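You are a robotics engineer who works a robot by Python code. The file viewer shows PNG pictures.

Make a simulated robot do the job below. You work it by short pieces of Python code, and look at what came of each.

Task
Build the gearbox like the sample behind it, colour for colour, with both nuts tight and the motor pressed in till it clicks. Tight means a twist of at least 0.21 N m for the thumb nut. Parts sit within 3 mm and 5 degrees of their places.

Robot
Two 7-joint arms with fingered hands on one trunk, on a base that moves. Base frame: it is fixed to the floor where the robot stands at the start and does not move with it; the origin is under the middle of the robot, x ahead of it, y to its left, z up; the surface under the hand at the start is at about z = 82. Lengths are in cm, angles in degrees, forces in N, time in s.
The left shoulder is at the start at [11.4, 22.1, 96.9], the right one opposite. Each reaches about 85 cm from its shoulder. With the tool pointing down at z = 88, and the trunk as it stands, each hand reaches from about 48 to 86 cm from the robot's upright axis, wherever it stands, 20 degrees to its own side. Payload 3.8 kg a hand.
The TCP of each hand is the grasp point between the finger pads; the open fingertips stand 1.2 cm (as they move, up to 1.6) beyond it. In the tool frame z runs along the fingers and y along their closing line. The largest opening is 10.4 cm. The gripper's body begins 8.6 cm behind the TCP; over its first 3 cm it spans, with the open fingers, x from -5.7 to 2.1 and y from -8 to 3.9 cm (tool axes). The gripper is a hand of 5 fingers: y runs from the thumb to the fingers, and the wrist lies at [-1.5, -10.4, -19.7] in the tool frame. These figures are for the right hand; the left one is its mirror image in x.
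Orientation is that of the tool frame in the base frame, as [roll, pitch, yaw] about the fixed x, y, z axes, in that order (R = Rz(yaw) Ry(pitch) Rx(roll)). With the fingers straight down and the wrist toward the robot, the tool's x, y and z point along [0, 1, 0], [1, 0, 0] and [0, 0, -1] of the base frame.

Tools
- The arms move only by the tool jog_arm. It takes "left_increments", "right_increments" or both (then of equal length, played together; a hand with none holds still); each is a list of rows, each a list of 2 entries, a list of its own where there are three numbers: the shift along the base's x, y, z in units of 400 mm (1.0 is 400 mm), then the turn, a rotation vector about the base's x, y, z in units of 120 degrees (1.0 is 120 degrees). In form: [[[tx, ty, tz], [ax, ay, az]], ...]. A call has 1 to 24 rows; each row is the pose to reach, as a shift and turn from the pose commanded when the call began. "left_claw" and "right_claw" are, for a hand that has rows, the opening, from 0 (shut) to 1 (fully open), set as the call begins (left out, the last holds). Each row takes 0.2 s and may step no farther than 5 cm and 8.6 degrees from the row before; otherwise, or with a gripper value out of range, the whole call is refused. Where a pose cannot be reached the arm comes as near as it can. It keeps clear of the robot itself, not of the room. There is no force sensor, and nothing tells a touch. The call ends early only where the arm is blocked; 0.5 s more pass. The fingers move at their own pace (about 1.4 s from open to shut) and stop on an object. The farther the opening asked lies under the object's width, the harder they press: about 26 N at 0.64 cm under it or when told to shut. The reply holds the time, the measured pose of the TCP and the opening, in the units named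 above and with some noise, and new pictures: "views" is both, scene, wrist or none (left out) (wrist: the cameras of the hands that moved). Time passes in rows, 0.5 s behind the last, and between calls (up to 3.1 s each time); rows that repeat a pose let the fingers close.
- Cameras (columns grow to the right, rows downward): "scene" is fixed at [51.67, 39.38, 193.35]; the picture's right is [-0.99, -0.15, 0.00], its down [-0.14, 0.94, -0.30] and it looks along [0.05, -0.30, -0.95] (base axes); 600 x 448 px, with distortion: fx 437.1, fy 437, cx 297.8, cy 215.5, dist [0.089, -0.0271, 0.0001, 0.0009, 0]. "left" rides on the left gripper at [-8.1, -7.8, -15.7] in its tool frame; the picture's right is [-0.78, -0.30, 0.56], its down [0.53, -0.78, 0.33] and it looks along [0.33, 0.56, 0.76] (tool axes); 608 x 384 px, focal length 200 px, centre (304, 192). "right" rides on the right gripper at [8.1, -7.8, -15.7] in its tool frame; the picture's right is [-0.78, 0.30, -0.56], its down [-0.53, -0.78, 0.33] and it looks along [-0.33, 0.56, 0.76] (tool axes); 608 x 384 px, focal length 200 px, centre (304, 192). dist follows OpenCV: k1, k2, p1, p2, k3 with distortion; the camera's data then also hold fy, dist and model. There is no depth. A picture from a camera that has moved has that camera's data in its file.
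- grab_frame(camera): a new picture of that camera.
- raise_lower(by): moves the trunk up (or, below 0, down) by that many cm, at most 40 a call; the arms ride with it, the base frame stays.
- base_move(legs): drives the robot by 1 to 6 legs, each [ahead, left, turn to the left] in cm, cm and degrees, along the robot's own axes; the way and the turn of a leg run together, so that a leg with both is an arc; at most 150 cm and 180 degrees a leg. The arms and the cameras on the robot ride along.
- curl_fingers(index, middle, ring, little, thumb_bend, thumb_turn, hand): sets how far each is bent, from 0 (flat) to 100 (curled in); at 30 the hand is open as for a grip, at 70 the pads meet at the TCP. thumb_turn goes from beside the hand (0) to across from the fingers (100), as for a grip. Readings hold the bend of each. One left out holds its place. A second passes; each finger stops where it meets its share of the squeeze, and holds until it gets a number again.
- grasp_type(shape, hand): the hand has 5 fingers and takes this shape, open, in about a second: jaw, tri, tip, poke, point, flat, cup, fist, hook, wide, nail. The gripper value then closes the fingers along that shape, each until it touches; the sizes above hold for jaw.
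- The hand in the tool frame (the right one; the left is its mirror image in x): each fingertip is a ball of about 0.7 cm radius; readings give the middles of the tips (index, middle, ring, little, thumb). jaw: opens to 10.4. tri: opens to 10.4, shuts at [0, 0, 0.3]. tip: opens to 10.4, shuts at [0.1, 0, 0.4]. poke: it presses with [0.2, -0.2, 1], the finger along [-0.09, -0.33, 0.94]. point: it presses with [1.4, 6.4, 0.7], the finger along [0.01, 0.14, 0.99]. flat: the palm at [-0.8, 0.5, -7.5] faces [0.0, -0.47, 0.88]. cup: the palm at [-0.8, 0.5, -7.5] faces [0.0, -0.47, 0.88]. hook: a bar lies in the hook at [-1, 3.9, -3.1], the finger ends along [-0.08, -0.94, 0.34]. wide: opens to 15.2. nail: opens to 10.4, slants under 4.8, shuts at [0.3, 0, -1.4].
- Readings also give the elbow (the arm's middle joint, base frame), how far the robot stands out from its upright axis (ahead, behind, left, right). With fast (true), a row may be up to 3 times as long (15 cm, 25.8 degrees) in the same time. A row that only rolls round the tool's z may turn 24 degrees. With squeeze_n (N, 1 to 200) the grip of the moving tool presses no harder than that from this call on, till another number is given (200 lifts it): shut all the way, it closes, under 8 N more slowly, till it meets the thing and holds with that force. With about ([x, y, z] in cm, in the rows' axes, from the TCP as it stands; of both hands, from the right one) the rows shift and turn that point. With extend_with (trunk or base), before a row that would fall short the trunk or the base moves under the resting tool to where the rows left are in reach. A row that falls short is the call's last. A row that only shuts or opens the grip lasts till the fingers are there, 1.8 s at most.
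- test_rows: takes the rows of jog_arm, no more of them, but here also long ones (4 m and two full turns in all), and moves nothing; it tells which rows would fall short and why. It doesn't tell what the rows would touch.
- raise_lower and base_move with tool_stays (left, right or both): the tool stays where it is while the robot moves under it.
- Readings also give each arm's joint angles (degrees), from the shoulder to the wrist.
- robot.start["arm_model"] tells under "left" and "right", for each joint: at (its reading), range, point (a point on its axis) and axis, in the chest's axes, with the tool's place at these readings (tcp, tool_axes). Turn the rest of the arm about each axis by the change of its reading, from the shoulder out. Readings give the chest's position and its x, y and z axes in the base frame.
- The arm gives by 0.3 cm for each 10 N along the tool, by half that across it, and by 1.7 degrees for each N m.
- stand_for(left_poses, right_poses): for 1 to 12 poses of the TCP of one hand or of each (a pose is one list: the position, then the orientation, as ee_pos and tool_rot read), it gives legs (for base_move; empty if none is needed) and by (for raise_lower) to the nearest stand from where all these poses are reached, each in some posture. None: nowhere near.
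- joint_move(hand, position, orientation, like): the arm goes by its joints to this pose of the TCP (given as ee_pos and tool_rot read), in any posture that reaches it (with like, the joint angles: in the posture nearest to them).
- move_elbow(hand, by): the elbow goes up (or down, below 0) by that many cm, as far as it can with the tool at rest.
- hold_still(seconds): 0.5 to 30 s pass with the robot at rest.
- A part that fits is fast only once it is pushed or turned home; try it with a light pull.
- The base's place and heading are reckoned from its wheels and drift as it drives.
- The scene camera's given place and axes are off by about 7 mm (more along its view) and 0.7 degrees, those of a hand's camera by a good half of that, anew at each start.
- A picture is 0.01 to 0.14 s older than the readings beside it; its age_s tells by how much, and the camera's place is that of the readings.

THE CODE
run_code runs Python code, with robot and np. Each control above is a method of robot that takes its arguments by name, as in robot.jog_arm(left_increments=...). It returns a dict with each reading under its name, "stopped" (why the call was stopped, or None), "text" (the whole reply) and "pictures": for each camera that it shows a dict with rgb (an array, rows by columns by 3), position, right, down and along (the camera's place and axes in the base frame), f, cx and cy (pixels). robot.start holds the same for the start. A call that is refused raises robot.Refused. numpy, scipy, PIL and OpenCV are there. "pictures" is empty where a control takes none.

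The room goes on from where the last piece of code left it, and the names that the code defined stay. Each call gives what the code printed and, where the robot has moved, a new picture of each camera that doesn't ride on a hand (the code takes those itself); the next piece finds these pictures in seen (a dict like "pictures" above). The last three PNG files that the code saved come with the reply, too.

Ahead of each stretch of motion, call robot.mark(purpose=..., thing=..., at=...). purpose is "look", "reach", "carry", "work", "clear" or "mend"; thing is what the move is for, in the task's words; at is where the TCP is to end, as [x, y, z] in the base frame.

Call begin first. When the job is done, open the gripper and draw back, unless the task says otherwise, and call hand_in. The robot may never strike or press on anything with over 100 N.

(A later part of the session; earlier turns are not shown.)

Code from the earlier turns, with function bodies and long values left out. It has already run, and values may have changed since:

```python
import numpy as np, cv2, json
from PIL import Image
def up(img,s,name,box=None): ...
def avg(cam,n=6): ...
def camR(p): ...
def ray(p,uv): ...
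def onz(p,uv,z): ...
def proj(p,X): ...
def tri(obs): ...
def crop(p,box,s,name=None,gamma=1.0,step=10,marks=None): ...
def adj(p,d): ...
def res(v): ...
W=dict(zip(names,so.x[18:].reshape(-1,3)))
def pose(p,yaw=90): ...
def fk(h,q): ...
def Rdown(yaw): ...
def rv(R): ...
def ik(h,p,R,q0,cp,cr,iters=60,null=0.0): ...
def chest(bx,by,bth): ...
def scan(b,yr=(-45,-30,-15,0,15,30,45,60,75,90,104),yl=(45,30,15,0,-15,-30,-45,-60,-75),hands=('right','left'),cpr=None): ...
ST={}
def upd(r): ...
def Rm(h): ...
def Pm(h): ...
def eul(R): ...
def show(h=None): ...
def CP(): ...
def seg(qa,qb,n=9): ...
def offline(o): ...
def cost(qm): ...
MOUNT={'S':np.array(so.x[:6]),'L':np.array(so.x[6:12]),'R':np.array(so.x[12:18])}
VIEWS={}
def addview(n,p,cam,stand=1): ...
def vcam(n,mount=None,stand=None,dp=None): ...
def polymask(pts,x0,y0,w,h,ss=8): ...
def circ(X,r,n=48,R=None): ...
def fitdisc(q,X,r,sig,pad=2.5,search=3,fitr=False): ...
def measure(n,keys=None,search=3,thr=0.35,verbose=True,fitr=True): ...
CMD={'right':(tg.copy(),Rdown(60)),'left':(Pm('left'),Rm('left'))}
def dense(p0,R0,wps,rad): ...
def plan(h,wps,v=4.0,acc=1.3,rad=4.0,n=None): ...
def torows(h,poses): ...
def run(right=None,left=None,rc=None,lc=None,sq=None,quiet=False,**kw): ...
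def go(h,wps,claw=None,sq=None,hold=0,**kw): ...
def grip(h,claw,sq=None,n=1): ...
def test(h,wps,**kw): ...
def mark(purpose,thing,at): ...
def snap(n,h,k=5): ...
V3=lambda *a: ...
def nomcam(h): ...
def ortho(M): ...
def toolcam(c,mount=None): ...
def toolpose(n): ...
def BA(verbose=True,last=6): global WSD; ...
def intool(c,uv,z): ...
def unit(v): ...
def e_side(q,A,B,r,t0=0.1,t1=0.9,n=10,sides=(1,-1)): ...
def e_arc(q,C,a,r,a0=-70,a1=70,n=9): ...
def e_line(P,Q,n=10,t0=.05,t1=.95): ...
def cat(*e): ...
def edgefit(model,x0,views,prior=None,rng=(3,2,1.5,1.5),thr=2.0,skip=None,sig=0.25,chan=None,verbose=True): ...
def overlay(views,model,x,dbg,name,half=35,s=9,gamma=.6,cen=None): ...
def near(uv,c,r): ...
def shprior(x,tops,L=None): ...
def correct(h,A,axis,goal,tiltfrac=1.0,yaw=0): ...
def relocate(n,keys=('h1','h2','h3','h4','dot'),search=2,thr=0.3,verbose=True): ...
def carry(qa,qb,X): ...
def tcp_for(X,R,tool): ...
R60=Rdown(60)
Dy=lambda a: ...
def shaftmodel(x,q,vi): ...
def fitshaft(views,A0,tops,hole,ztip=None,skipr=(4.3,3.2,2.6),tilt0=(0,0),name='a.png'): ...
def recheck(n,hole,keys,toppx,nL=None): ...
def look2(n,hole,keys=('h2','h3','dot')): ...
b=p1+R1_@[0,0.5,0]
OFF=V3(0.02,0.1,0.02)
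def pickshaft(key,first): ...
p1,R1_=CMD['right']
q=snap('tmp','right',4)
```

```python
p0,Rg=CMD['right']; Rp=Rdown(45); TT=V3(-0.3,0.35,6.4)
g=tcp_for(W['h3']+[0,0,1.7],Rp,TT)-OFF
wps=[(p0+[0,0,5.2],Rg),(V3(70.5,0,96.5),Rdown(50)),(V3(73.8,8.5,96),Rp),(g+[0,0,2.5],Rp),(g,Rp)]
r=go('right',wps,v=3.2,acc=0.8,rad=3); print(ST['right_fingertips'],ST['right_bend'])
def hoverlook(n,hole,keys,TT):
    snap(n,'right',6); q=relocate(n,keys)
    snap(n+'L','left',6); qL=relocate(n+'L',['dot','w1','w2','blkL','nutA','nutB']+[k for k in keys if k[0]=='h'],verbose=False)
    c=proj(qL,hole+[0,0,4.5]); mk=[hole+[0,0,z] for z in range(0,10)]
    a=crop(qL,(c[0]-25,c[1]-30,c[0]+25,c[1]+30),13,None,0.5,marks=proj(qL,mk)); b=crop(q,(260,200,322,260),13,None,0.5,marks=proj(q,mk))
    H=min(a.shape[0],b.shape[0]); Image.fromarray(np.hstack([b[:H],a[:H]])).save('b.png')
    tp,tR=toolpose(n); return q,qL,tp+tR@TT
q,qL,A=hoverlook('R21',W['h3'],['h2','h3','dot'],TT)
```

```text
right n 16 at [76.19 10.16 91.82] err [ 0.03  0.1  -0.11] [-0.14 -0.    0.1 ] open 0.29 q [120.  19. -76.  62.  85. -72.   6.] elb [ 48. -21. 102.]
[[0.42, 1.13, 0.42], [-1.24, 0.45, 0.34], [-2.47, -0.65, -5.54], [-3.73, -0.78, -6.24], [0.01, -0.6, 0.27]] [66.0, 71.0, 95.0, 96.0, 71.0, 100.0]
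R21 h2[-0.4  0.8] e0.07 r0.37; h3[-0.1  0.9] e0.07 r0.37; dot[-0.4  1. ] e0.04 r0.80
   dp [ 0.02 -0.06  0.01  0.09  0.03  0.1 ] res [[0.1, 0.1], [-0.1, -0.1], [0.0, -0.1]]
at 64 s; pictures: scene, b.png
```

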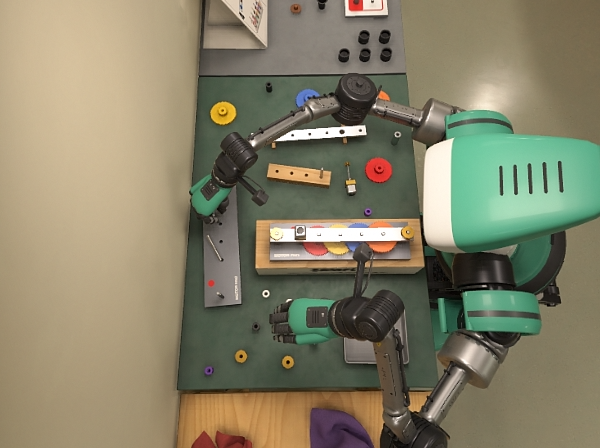

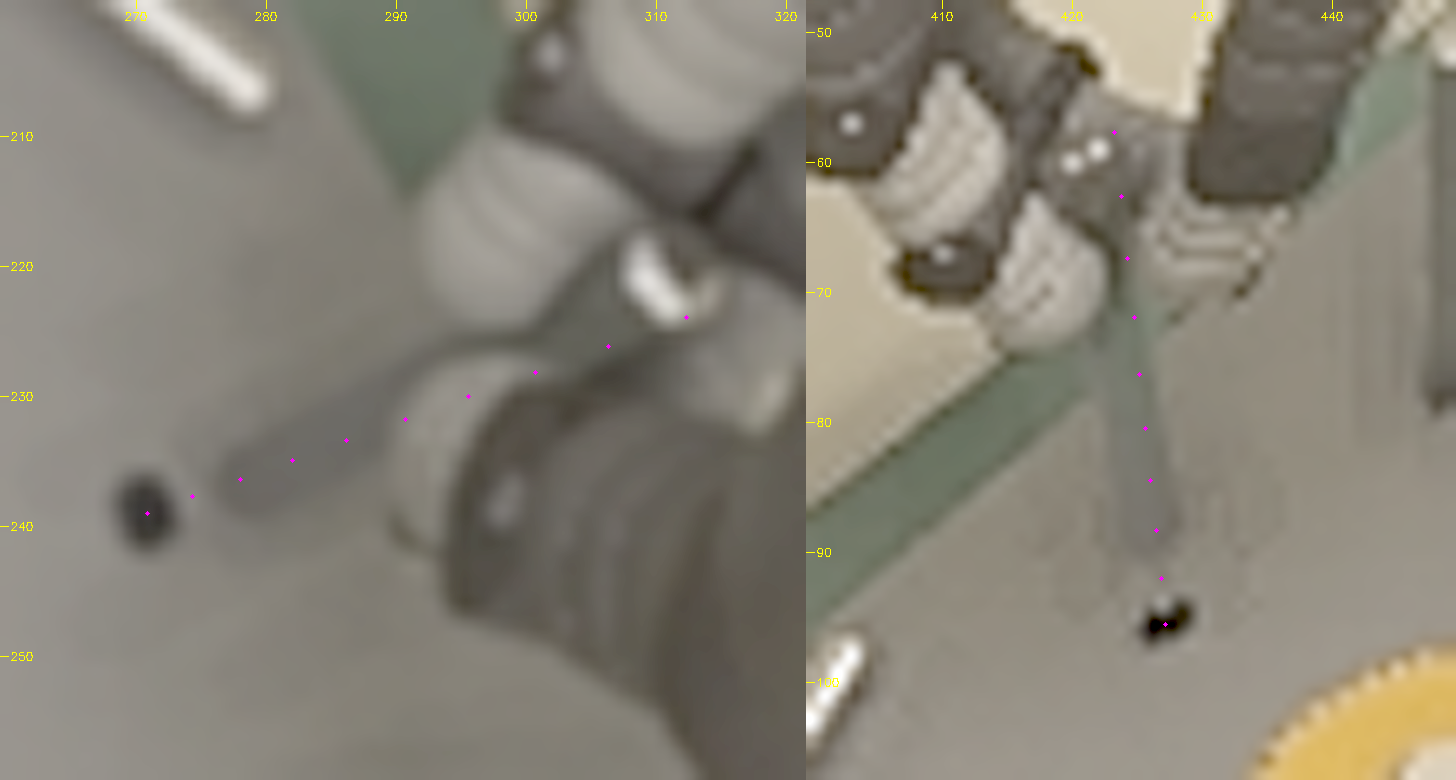

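```python
A0,e=tri([(q,(279.3,236)),(qL,(425.6,88.8))]); print(A0,e,A)
x=fitshaft([q,qL],A0,[(q,(311.3,220.6)),(qL,(420.9,58.6))],W['h3'],ztip=A[2],tilt0=(0,.04))
```

```text
[77.1  10.18 85.34] [array([-0. ,  0.1]), array([-0., -0.])] [76.6  10.16 85.46]
fit [76.942, 10.13, 85.4, -0.028, 0.057, 7.4, 0.373] sd [0.031, 0.011, 0.046, 0.006, 0.004, 0.01, 0.007] n [32, 32] med 0.17 px
tip-hole [ 0.3  -0.07  1.55] tilt [-1.62  3.25]
at 64 s; pictures: a.png
```

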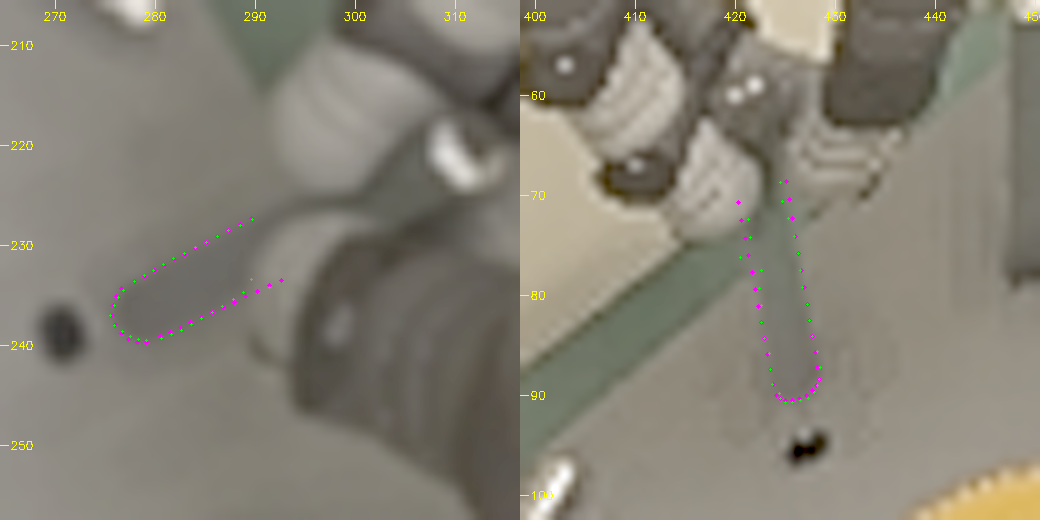

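```python
xs=x.copy(); vs='R21'; cmds=CMD['right'][0].copy()
r=go('right',[correct('right',x[:3],[x[3],x[4],1],W['h3']+[0,0,0.7])],n=3); print(ST['right_fingertips'],ST['right_bend'],ST['time_s'])
x,A9=recheck('R22',W['h3'],['h2','dot'],(311.3,220.6))
```

```text
right n 3 at [76.22  9.75 91.1 ] err [ 0.17 -0.01  0.02] [-0.13 -0.2   0.16] open 0.31 q [117.  22. -74.  63.  86. -70.   6.] elb [ 48. -22. 100.]
[[0.57, 1.1, 0.43], [-1.24, 0.45, 0.34], [-2.47, -0.65, -5.54], [-3.73, -0.78, -6.24], [0.01, -0.6, 0.27]] [66.0, 71.0, 95.0, 96.0, 71.0, 100.0] 64.7
carried [ 0.04 -0.18  0.94] [-0.1   0.27] tool-cmd [-0.01 -0.09  0.17] [-0.03  0.06 -0.07]
fit [76.789, 10.016, 84.697, -0.006, 0.003, 7.399, 0.364] sd [0.035, 0.011, 0.064, 0.007, 0.004, 0.01, 0.007] n [21, 27] med 0.12 px
tip-hole [ 0.15 -0.18  0.85] tilt [-0.35  0.16]
at 65 s; pictures: scene, a.png
```

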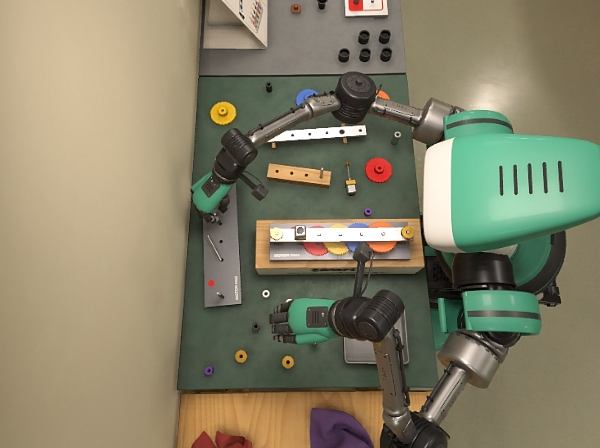

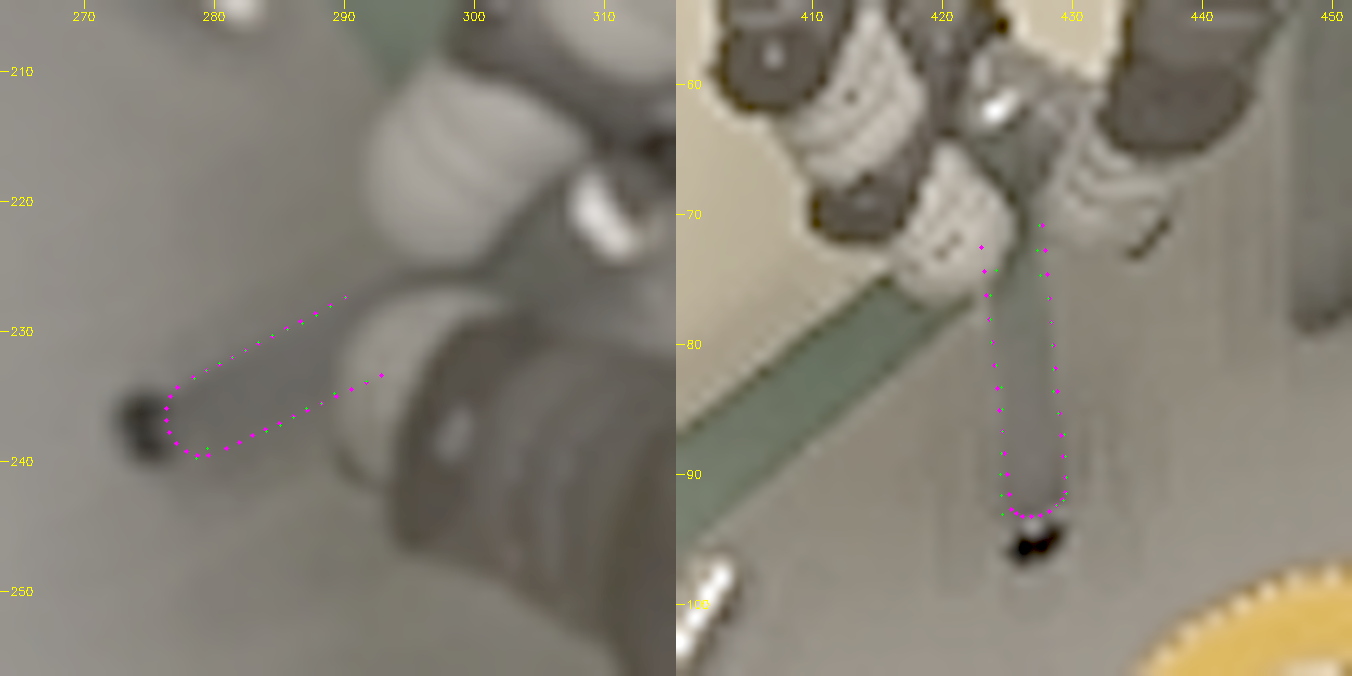

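```python
xs=x.copy(); vs='R22'; cmds=CMD['right'][0].copy()
r=go('right',[correct('right',x[:3],[0,0,1],W['h3']+[0.03,-0.01,0.3])],n=2); print(ST['right_fingertips'],ST['right_bend'],ST['time_s'])
x,A9=recheck('R23',W['h3'],['h2','dot'],(311.3,220.6))
```

```text
right n 2 at [75.95  9.77 90.59] err [ 0.02 -0.16  0.06] [-0.13 -0.2   0.16] open 0.31 q [117.  22. -74.  64.  86. -70.   6.] elb [ 48. -22. 100.]
[[0.57, 1.1, 0.43], [-1.24, 0.45, 0.34], [-2.47, -0.65, -5.54], [-3.73, -0.78, -6.24], [0.01, -0.6, 0.27]] [66.0, 71.0, 95.0, 96.0, 71.0, 100.0] 66.3
carried [0.03 0.05 0.19] [-0.29  0.15] tool-cmd [ 0.   -0.03  0.07] [-0.01 -0.09  0.17]
fit [76.499, 10.209, 84.053, 0.011, 0.006, 7.401, 0.372] sd [0.063, 0.014, 0.041, 0.013, 0.005, 0.01, 0.008] n [17, 20] med 0.17 px
tip-hole [-0.14  0.01  0.2 ] tilt [0.64 0.35]
at 67 s; pictures: scene, a.png
```

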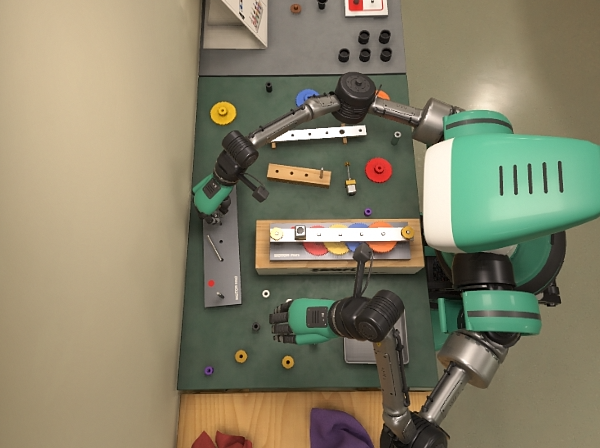

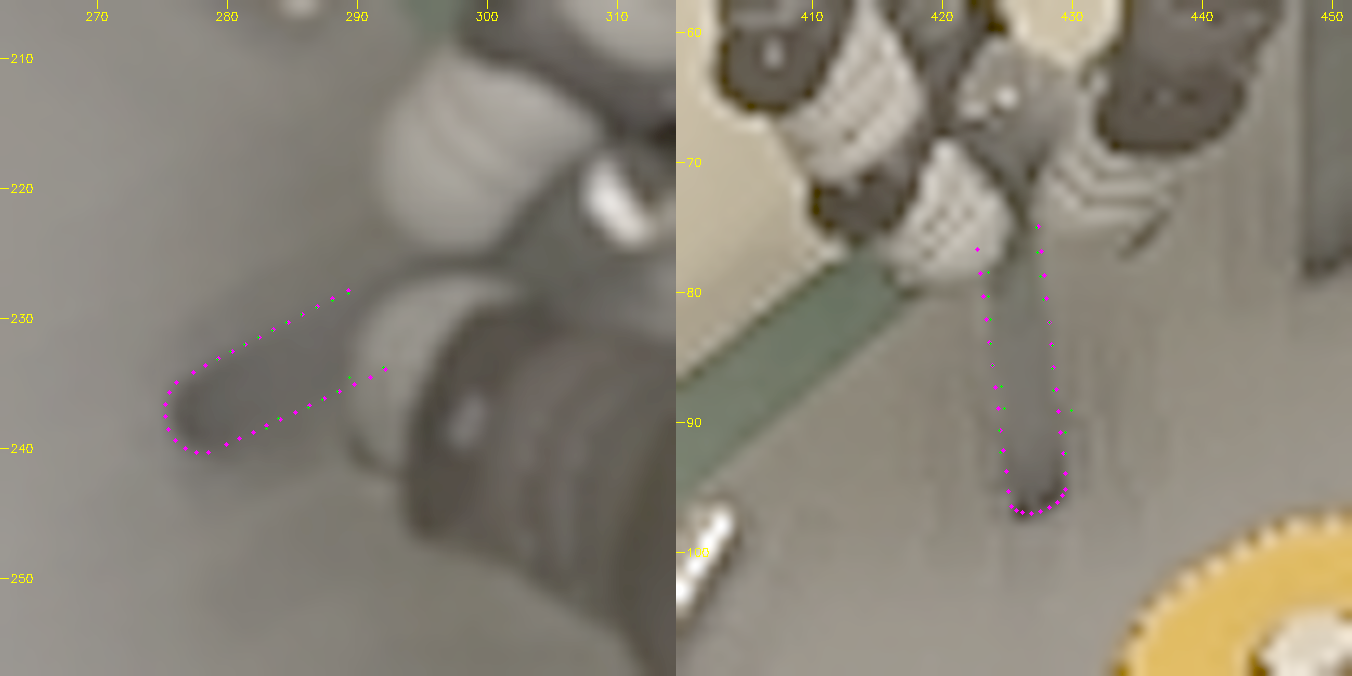

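```python
p1,R1_=CMD['right']; p1=p1+[0,-0.02,0]
r=run(right=[(p1-[0,0,d],R1_) for d in (0.2,0.5,0.8)]); print(ST['right_fingertips'])
q,qL=look2('R24',W['h3'],('h2','dot'))
```

```text
right n 3 at [75.81  9.93 89.66] err [-0.12  0.02 -0.07] [-0.13 -0.2   0.16] open 0.27 q [116.  22. -75.  65.  85. -69.   7.] elb [ 48. -22. 100.]
[[0.57, 1.1, 0.43], [-1.24, 0.45, 0.34], [-2.47, -0.65, -5.54], [-3.73, -0.78, -6.24], [0.01, -0.6, 0.27]]
tool-cmd [-0.04  0.11  0.1 ]
at 67 s; pictures: scene, a.png
```

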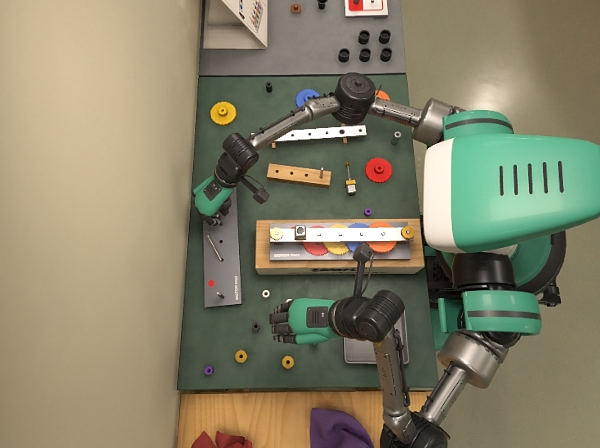

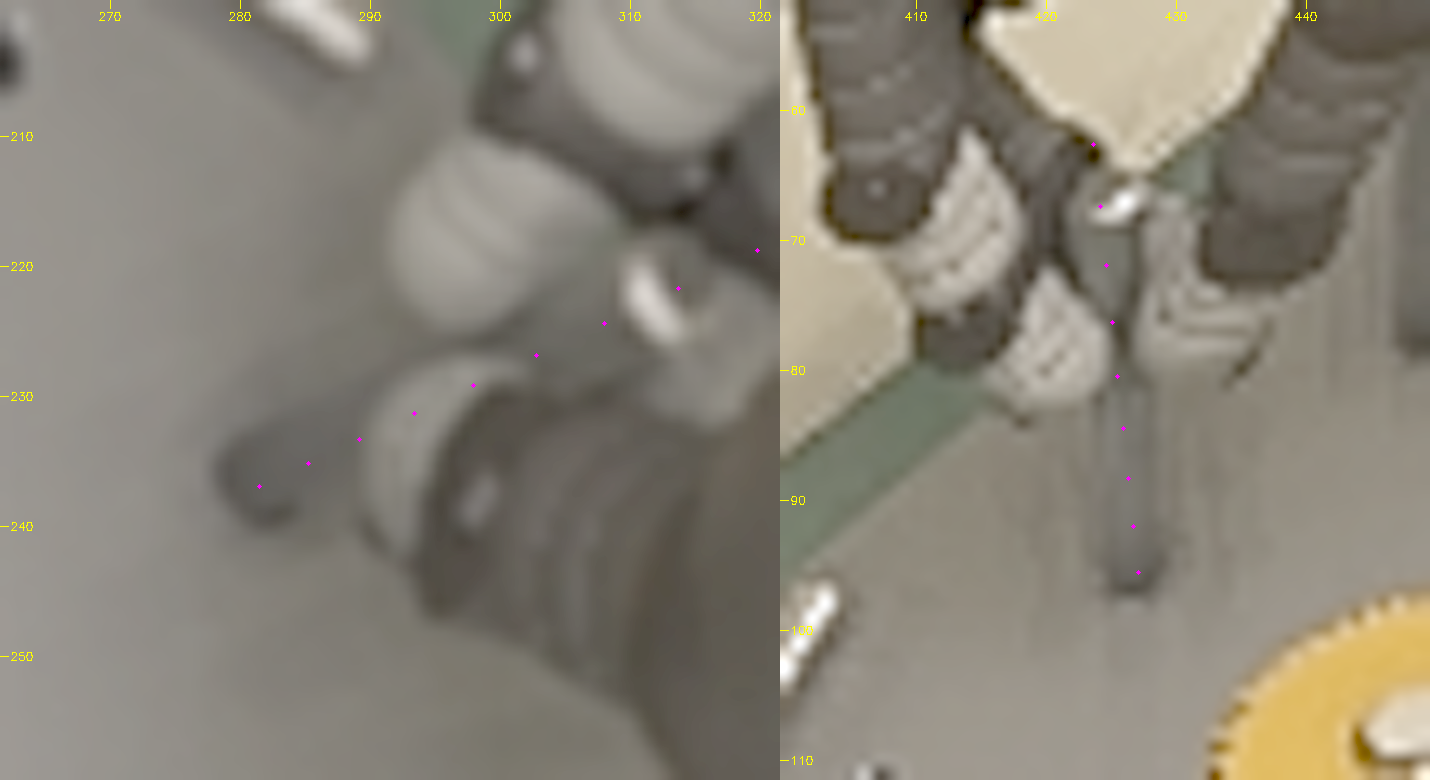

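```python
snap('R24','right',10); q=relocate('R24',('h2','dot','w1','blkL'))
snap('Lt','left',10); qL=relocate('Lt',['h2','dot','w1','w2','blkL','nutA','nutB']); VIEWS.pop('Lt')
qS=adj(avg('scene',8),MOUNT['S'])
def standmodel(x,q,vi):
    A=V3(x[0],x[1],W['h3'][2]); a=unit([x[2],x[3],1]); B=A+a*7; r=x[4]
    return cat(e_side(q,A,B,r,0.06,0.55 if vi==1 else 0.3,12),e_arc(q,A,a,r,-75,75,9))
top,e=tri([(q,(313.3,222.2)),(qL,(424.8,66.5))]); print(top-W['h3'],e)
x,sd,dbg=edgefit(standmodel,np.r_[W['h3'][:2],0,0,.385],[q,qL],prior=lambda x:np.r_[(x[4]-.385)/.01,(x[:2]+x[2:4]*7-top[:2])/.08],thr=.6,rng=(1.5,1.2,1.2))
print(x[:2]-W['h3'][:2],np.degrees(x[2:4]))
overlay([q,qL,qS],standmodel,x,dbg,'a.png',half=22,s=11,gamma=.5,cen=W['h3']+[0,0,3])
a=crop(qL,(412,82,442,104),24,None,0.5,step=0);b=crop(q,(270,226,300,248),24,None,0.5,step=0)
st=lambda im:np.clip((im.astype(float)-np.percentile(im,1))*255/(np.percentile(im,97)-np.percentile(im,1)),0,255).astype(np.uint8)
Image.fromarray(np.hstack([st(b),st(a)])).save('b.png')
```

```text
R24 h2[-0.6 -0.7] e0.06 r0.37; dot[-0.4 -0.6] e0.04 r0.80; Xw1[-2.1 -3.9] e0.85 r0.42; blkL[-0.2 -0.7] e0.09 r0.42
   dp [ 0.08  0.07 -0.04 -0.02 -0.   -0.06] res [[0.1, -0.0], [-0.0, 0.1], [-0.0, -0.0]]
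Lt h2[-0.1  0.3] e0.23 r0.37; dot[-0.1  0.1] e0.08 r0.80; w1[-0.2  0.2] e0.17 r0.42; w2[-0.3  0.3] e0.09 r0.42; blkL[-0.2  0.2] e0.21 r0.42; nutA[-0.3  0.1] e0.08 r0.40; nutB[-0.3  0.3] e0.08 r0.40
   dp [ 0.02 -0.01  0.02  0.02  0.04 -0.08] res [[-0.0, -0.1], [-0.0, 0.1], [-0.1, 0.1], [0.1, -0.0], [0.0, -0.0], [0.1, 0.1], [0.0, -0.1]]
[-0.24 -0.05  7.3 ] [array([ 0.3, -0.3]), array([0.2, 0.1])]
fit [76.585, 10.302, -0.04, -0.014, 0.389] sd [0.017, 0.012, 0.015, 0.008, 0.006] n [32, 32] med 0.14 px
[-0.06  0.11] [-2.31 -0.8 ]
at 67 s; pictures: a.png, b.png
```

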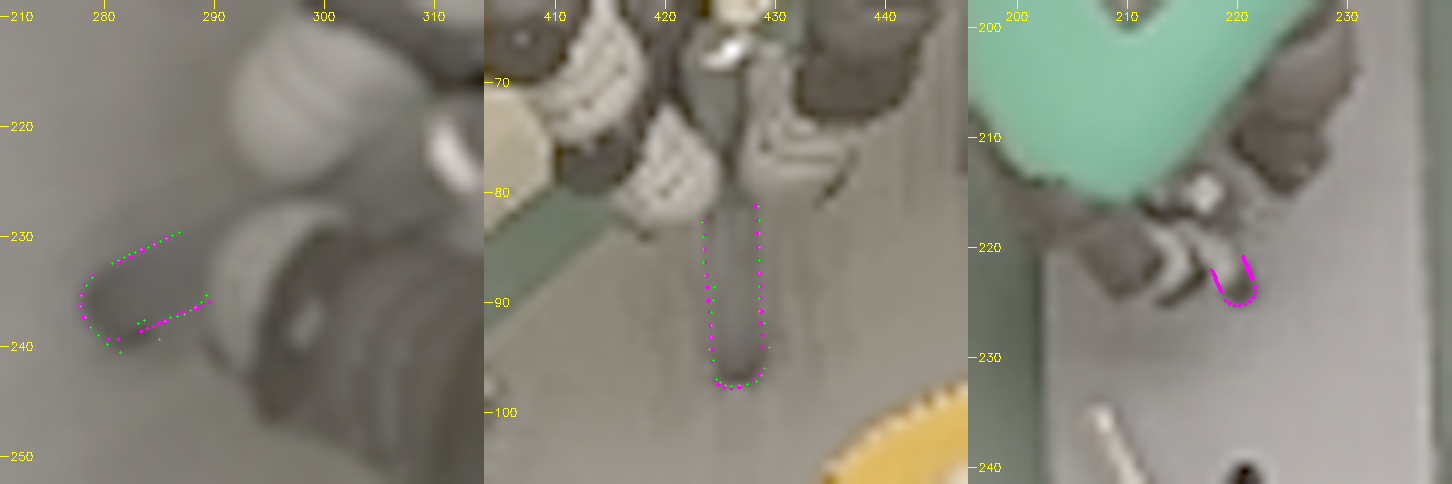

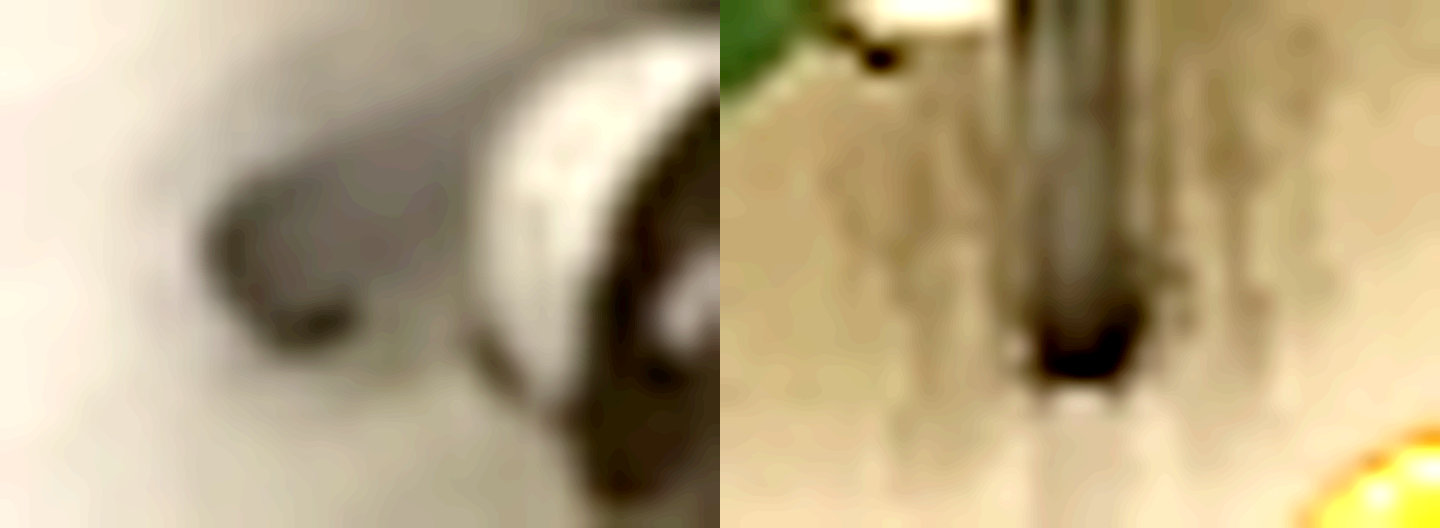

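```python
p1,R1_=CMD['right']
mark('mend','third shaft',p1)
r=run(right=[(p1+[0,0,.3],R1_),(p1+[0.05,-0.1,.45],R1_)]); print(ST['right_fingertips'])
def standfit(n,hole,keys,toppx=None,z0=0):
    snap(n,'right',8); q=relocate(n,keys,verbose=False); print('tool-cmd',toolpose(n)[0]-CMD['right'][0])
    snap('Lt','left',8); qL=relocate('Lt',['dot','w1','w2','blkL','nutA','nutB']+[k for k in keys if k[0]=='h'],verbose=False); VIEWS.pop('Lt')
    def m(x,q,vi):
        A=V3(x[0],x[1],hole[2]+z0); a=unit([x[2],x[3],1]); B=A+a*7; r=x[4]
        return e_side(q,A,B,r,0.07,0.55 if vi==1 else 0.33,14)
    x,sd,dbg=edgefit(m,np.r_[hole[:2],0,0,.385],[q,qL],prior=lambda x:np.r_[(x[4]-.385)/.01,x[2:4]/.02],thr=.6,rng=(1.8,1.2,1.2))
    print('foot-hole',x[:2]-hole[:2],'tilt',np.degrees(x[2:4]))
    mk=[hole+[0,0,z] for z in range(0,9)]; c=proj(qL,hole); c2=proj(q,hole)
    a=crop(qL,(c[0]-15,c[1]-36,c[0]+15,c[1]+8),16,None,0.5,marks=proj(qL,mk)); b=crop(q,(c2[0]-10,c2[1]-28,c2[0]+42,c2[1]+16),16,None,0.5,marks=proj(q,mk))
    st=lambda im:np.clip((im.astype(float)-50)*1.7,0,255).astype(np.uint8)
    H=min(a.shape[0],b.shape[0]); Image.fromarray(np.hstack([st(b)[:H],st(a)[:H]])).save('a.png'); return x,q,qL
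x,q,qL=standfit('R25',W['h3'],('h2','dot','blkL'))
```

```text
right n 2 at [76.03  9.75 90.19] err [ 0.05 -0.06  0.01] [-0.06 -0.13  0.16] open 0.27 q [116.  22. -74.  65.  86. -69.   6.] elb [ 48. -22. 100.]
[[0.57, 1.1, 0.43], [-1.24, 0.45, 0.34], [-2.47, -0.65, -5.54], [-3.73, -0.78, -6.24], [-0.03, -0.64, 0.14]]
tool-cmd [-0.03  0.03  0.06]
fit [76.81, 10.066, -0.004, 0.006, 0.374] sd [0.041, 0.015, 0.018, 0.009, 0.006] n [23, 28] med 0.07 px
foot-hole [ 0.17 -0.13] tilt [-0.22  0.33]
at 68 s; pictures: scene, a.png
```

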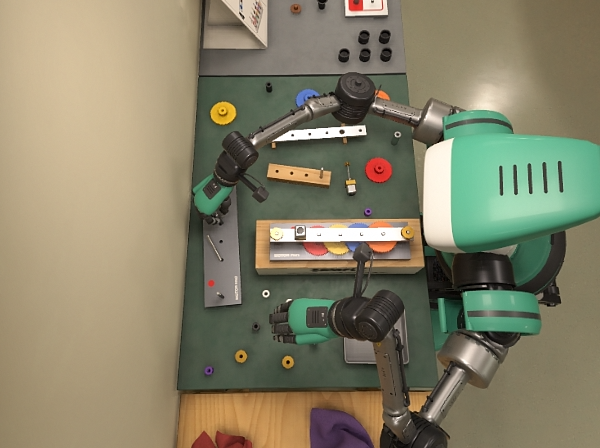

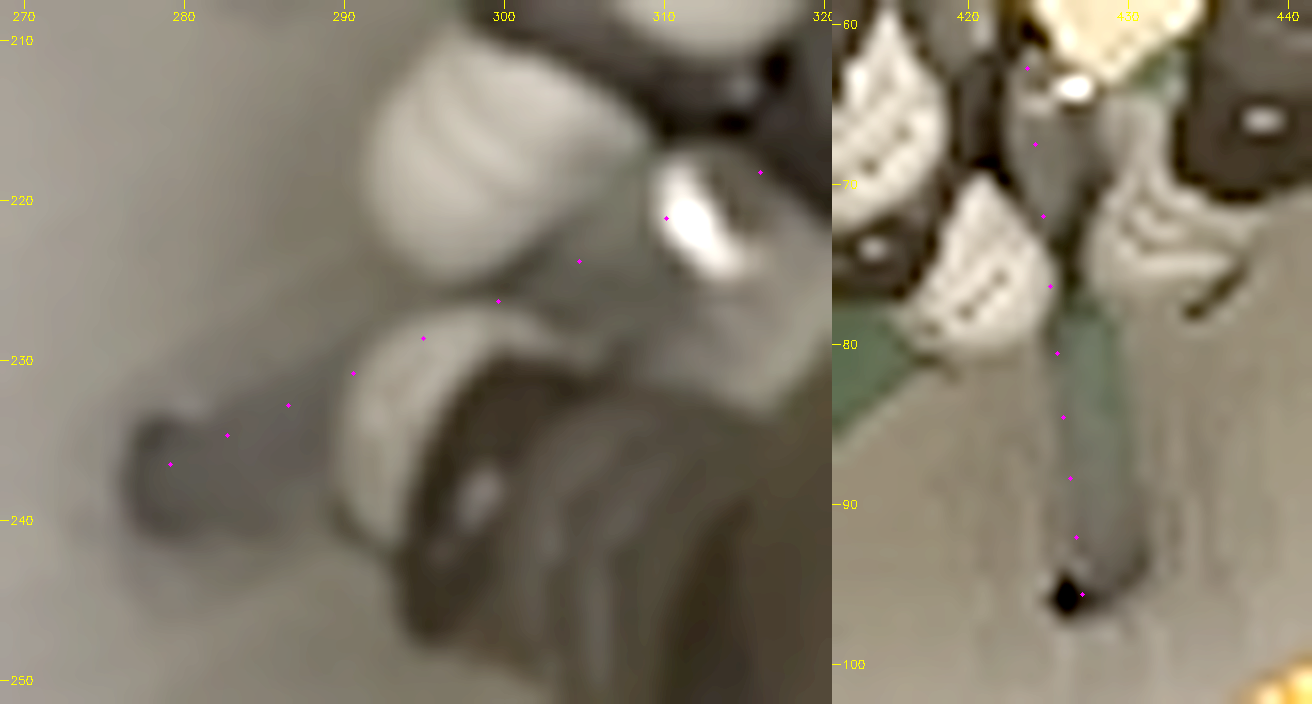

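```python
top,e=tri([(q,(313.4,220.7)),(qL,(425.8,63.6))]); print(top-W['h3'],e, toolpose('R25')[0]-W['h3'])
x=fitshaft([q,qL],W['h3']+[0,-0.28,0.25],[(q,(313.4,220.7)),(qL,(425.8,63.6))],W['h3'],ztip=W['h3'][2]+0.25,skipr=(3.6,2.8),tilt0=(0,0.02))
```

```text
[-0.4  -0.13  7.98] [array([-0.1,  0.1]), array([-0.1, -0.1])] [-0.7  -0.36  6.39]
fit [76.282, 9.979, 84.295, 0.012, 0.016, 7.4, 0.386] sd [0.03, 0.013, 0.054, 0.006, 0.005, 0.01, 0.005] n [23, 26] med 0.13 px
tip-hole [-0.36 -0.22  0.45] tilt [0.71 0.91]
at 68 s; pictures: a.png
```

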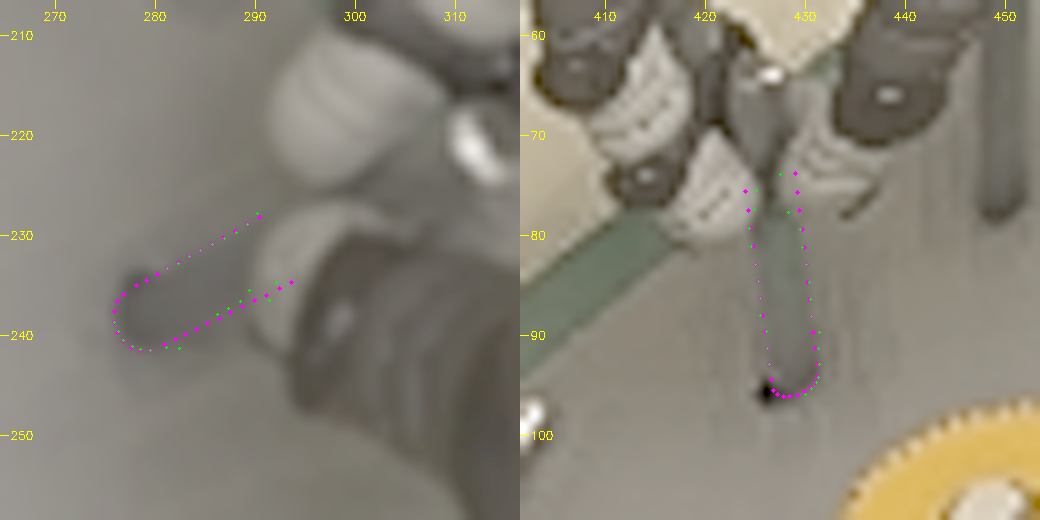

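```python
A=W['h3']+[-0.31,-0.22,0.36]
r=go('right',[correct('right',A,[0.017,0.016,1],W['h3']+[0,-0.01,0.45])],n=2); print(ST['right_fingertips'])
snap('R26','right',8); q=relocate('R26',('h2','dot','blkL'),verbose=False); print('tool-cmd',toolpose('R26')[0]-CMD['right'][0])
snap('Lt','left',8); qL=relocate('Lt',['h2','dot','w1','w2','blkL','nutA','nutB'],verbose=False); VIEWS.pop('Lt')
qS=adj(avg('scene',8),MOUNT['S'])
A9=carry(vcam('R25'),q,A); print('carried',A9-W['h3'])
x=fitshaft([q,qL,qS],A9,[(q,(313.4,220.7))],W['h3'],ztip=A9[2],skipr=(2.0,2.0,1.5))
```

```text
right n 2 at [76.29  9.96 90.31] err [0.1  0.04 0.05] [-0.13  0.14  0.3 ] open 0.25 q [116.  22. -74.  65.  85. -68.   6.] elb [ 48. -22. 100.]
[[0.57, 1.1, 0.43], [-1.24, 0.45, 0.34], [-2.47, -0.65, -5.54], [-3.73, -0.78, -6.24], [-0.03, -0.64, 0.14]]
tool-cmd [-0.05  0.02  0.15]
carried [-0.06 -0.03  0.54]
fit [76.447, 10.155, 84.244, 0.037, 0.004, 7.401, 0.386] sd [0.026, 0.01, 0.048, 0.007, 0.004, 0.01, 0.005] n [31, 26, 25] med 0.21 px
tip-hole [-0.2  -0.04  0.4 ] tilt [2.11 0.23]
at 69 s; pictures: scene, a.png
```

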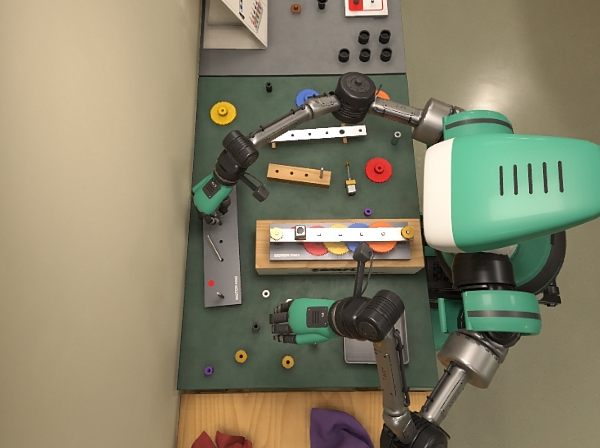

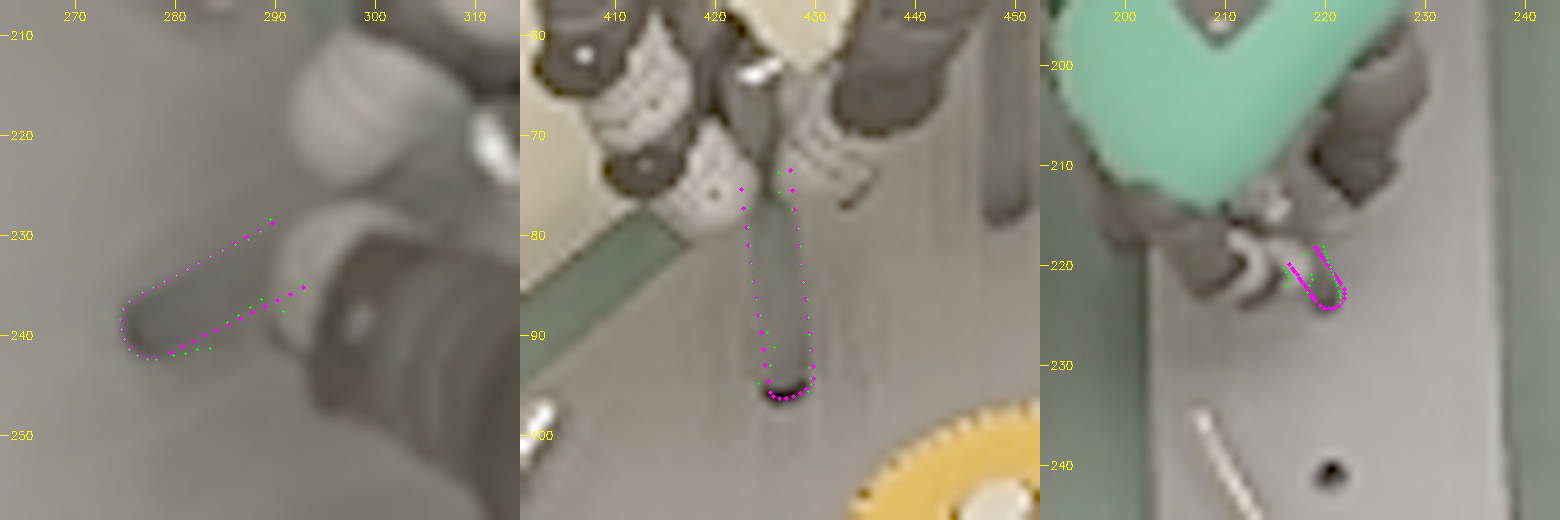

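```python
p1,R1_=CMD['right']; p1=p1+[0.09,0.0,0]
mark('carry','third shaft',p1-[0,0,1.9])
r=run(right=[(p1-[0,0,d],R1_) for d in (0.2,0.4,0.6,0.85)]); print(ST['right_fingertips'])
q,qL=look2('R27',W['h3'],('h2','dot','blkL'))
```

```text
right n 4 at [76.3   9.79 89.54] err [ 0.02 -0.13  0.13] [-0.13  0.14  0.3 ] open 0.29 q [115.  23. -74.  66.  85. -68.   6.] elb [ 48. -22.  99.]
[[0.57, 1.1, 0.43], [-1.24, 0.45, 0.34], [-2.47, -0.65, -5.54], [-3.73, -0.78, -6.24], [-0.03, -0.64, 0.14]]
tool-cmd [-0.05 -0.04  0.09]
at 70 s; pictures: scene, a.png
```

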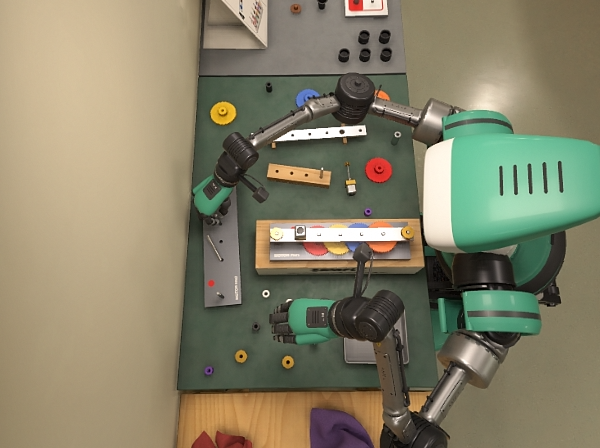

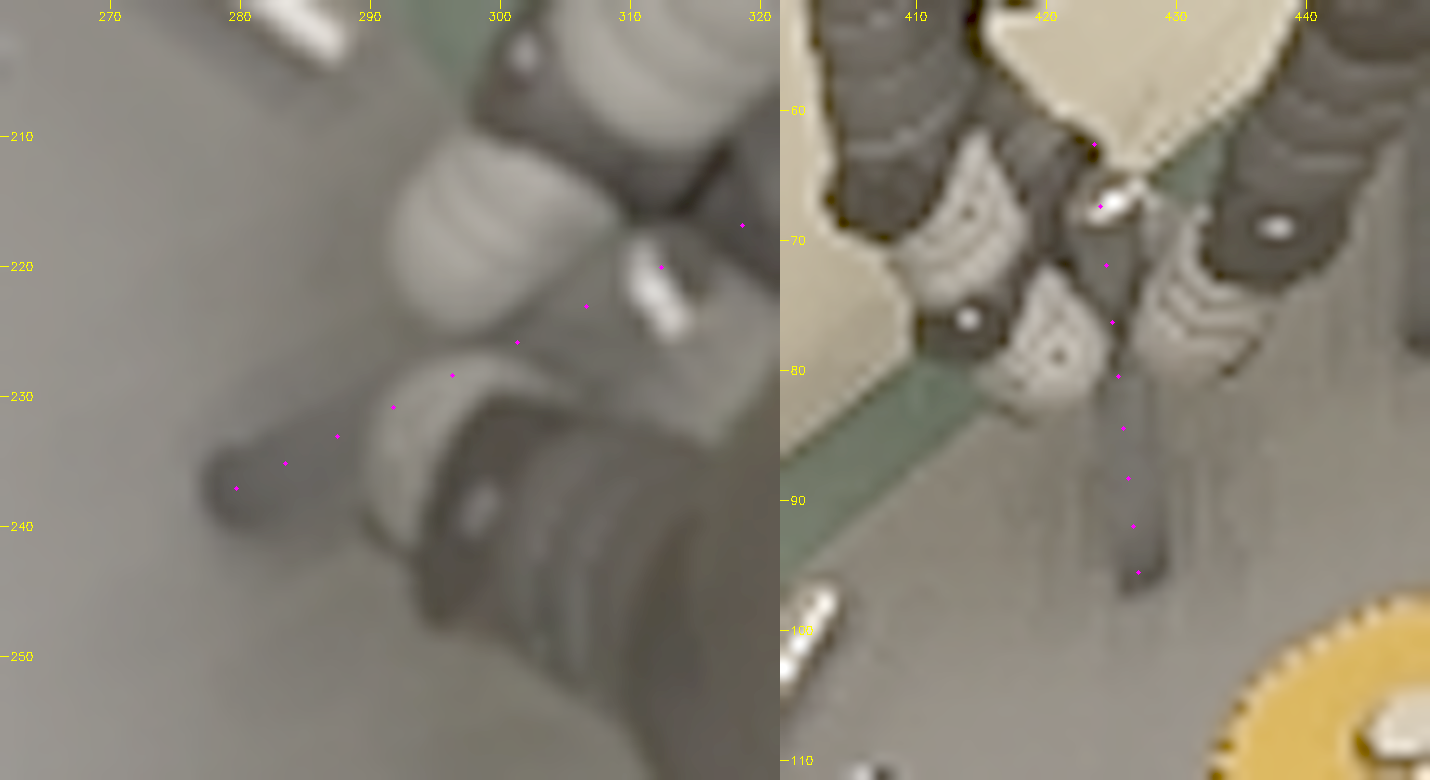

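```python
p1,R1_=CMD['right']; p1=p1+[0,0.05,0]
r=run(right=[(p1-[0,0,d],R1_) for d in (0.2,0.45,0.7)]); print(ST['right_fingertips'])
q,qL=look2('R28',W['h3'],('h2','dot','blkL'))
```

```text
right n 3 at [76.32  9.83 88.7 ] err [ 0.04 -0.14 -0.01] [-0.13  0.14  0.3 ] open 0.31 q [114.  23. -74.  66.  85. -67.   6.] elb [ 48. -22.  99.]
[[0.57, 1.1, 0.43], [-1.24, 0.45, 0.34], [-2.47, -0.65, -5.54], [-3.73, -0.78, -6.24], [-0.03, -0.64, 0.14]]
tool-cmd [0.07 0.02 0.11]
at 71 s; pictures: scene, a.png
```

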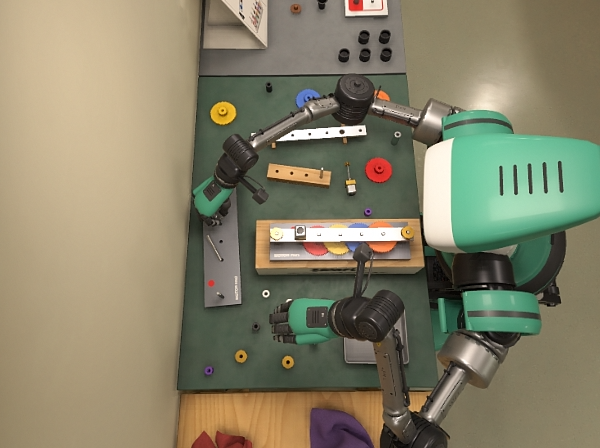

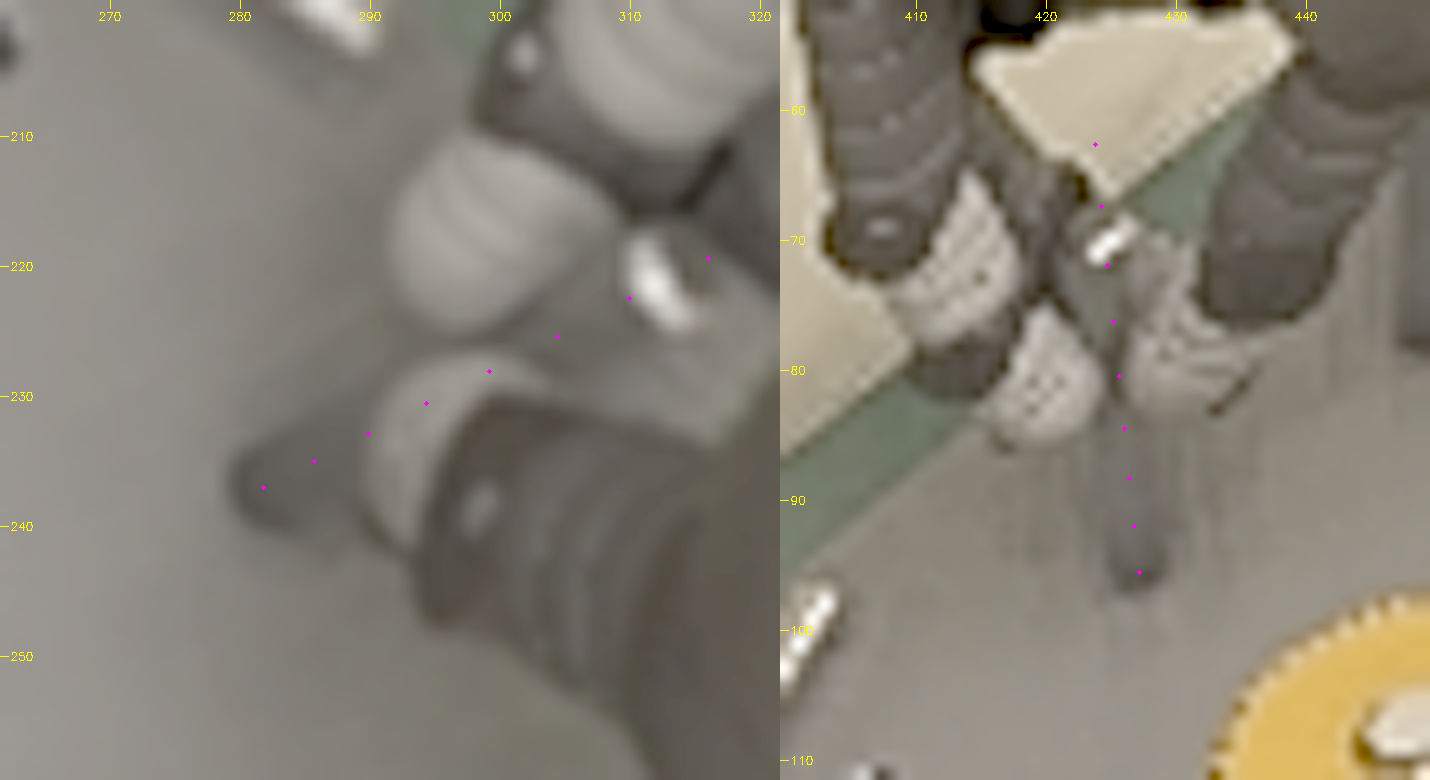

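```python
p1,R1_=CMD['right']
r=run(right=[(p1-[0,0,d],R1_) for d in (0.3,0.5)])
p1,R1_=CMD['right']
mark('clear','third shaft',p1+[0,0,4])
r=upd(robot.curl_fingers(hand='right',thumb_bend=60)); print(ST['right_fingertips'],ST['right_bend'])
b=p1+R1_@[0,0.5,0]
r=go('right',[(b,R1_),(b+[0,0,4.5],R1_),(V3(76,17,93),Rdown(43))],rad=1.5,v=3,acc=1.0,sq=30)
snap('R29','right',6); q=relocate('R29',('h2','dot','blkL','w1','nutA'))
snap('L29','left',6); qL=relocate('L29',['h2','dot','w1','w2','blkL','nutA','nutB'],verbose=False)
crop(q,(230,180,370,330),8,'a.png',0.6,marks=proj(q,[W['h3']+[0,0,6.05],W['h4']+[0,0,6.05]]))
crop(qL,(370,35,490,140),9,'b.png',0.6,marks=proj(qL,[W['h3']+[0,0,6.05],W['h4']+[0,0,6.05]]))
```

```text
right n 2 at [76.24 10.05 88.26] err [-0.04  0.08  0.05] [-0.13  0.14  0.2 ] open 0.31 q [114.  23. -74.  66.  84. -66.   6.] elb [ 48. -22.  99.]
[[0.57, 1.1, 0.43], [-1.13, 0.62, 0.32], [-2.47, -0.65, -5.54], [-3.73, -0.78, -6.24], [-0.18, -2.26, 0.31]] [66.0, 70.0, 95.0, 96.0, 59.0, 100.0]
right n 7 at [76.08 17.08 92.98] err [ 0.08  0.08 -0.02] [-0.14  0.15 -0.  ] open 1.72 q [122.   6. -76.  48.  83. -72.   8.] elb [ 48. -13. 103.]
R29 h2[ 0.5 -0.2] e0.03 r0.37; dot[0.5 0.1] e0.04 r0.80; blkL[1.5 0.7] e0.02 r0.42; w1[1.5 0.3] e0.07 r0.42; nutA[1.2 0.8] e0.03 r0.40
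   dp [-0.01 -0.03 -0.09 -0.03 -0.06  0.04] res [[0.0, 0.0], [0.0, 0.1], [0.0, -0.0], [-0.0, -0.1], [-0.0, 0.0]]
at 74 s; pictures: scene, a.png, b.png
```

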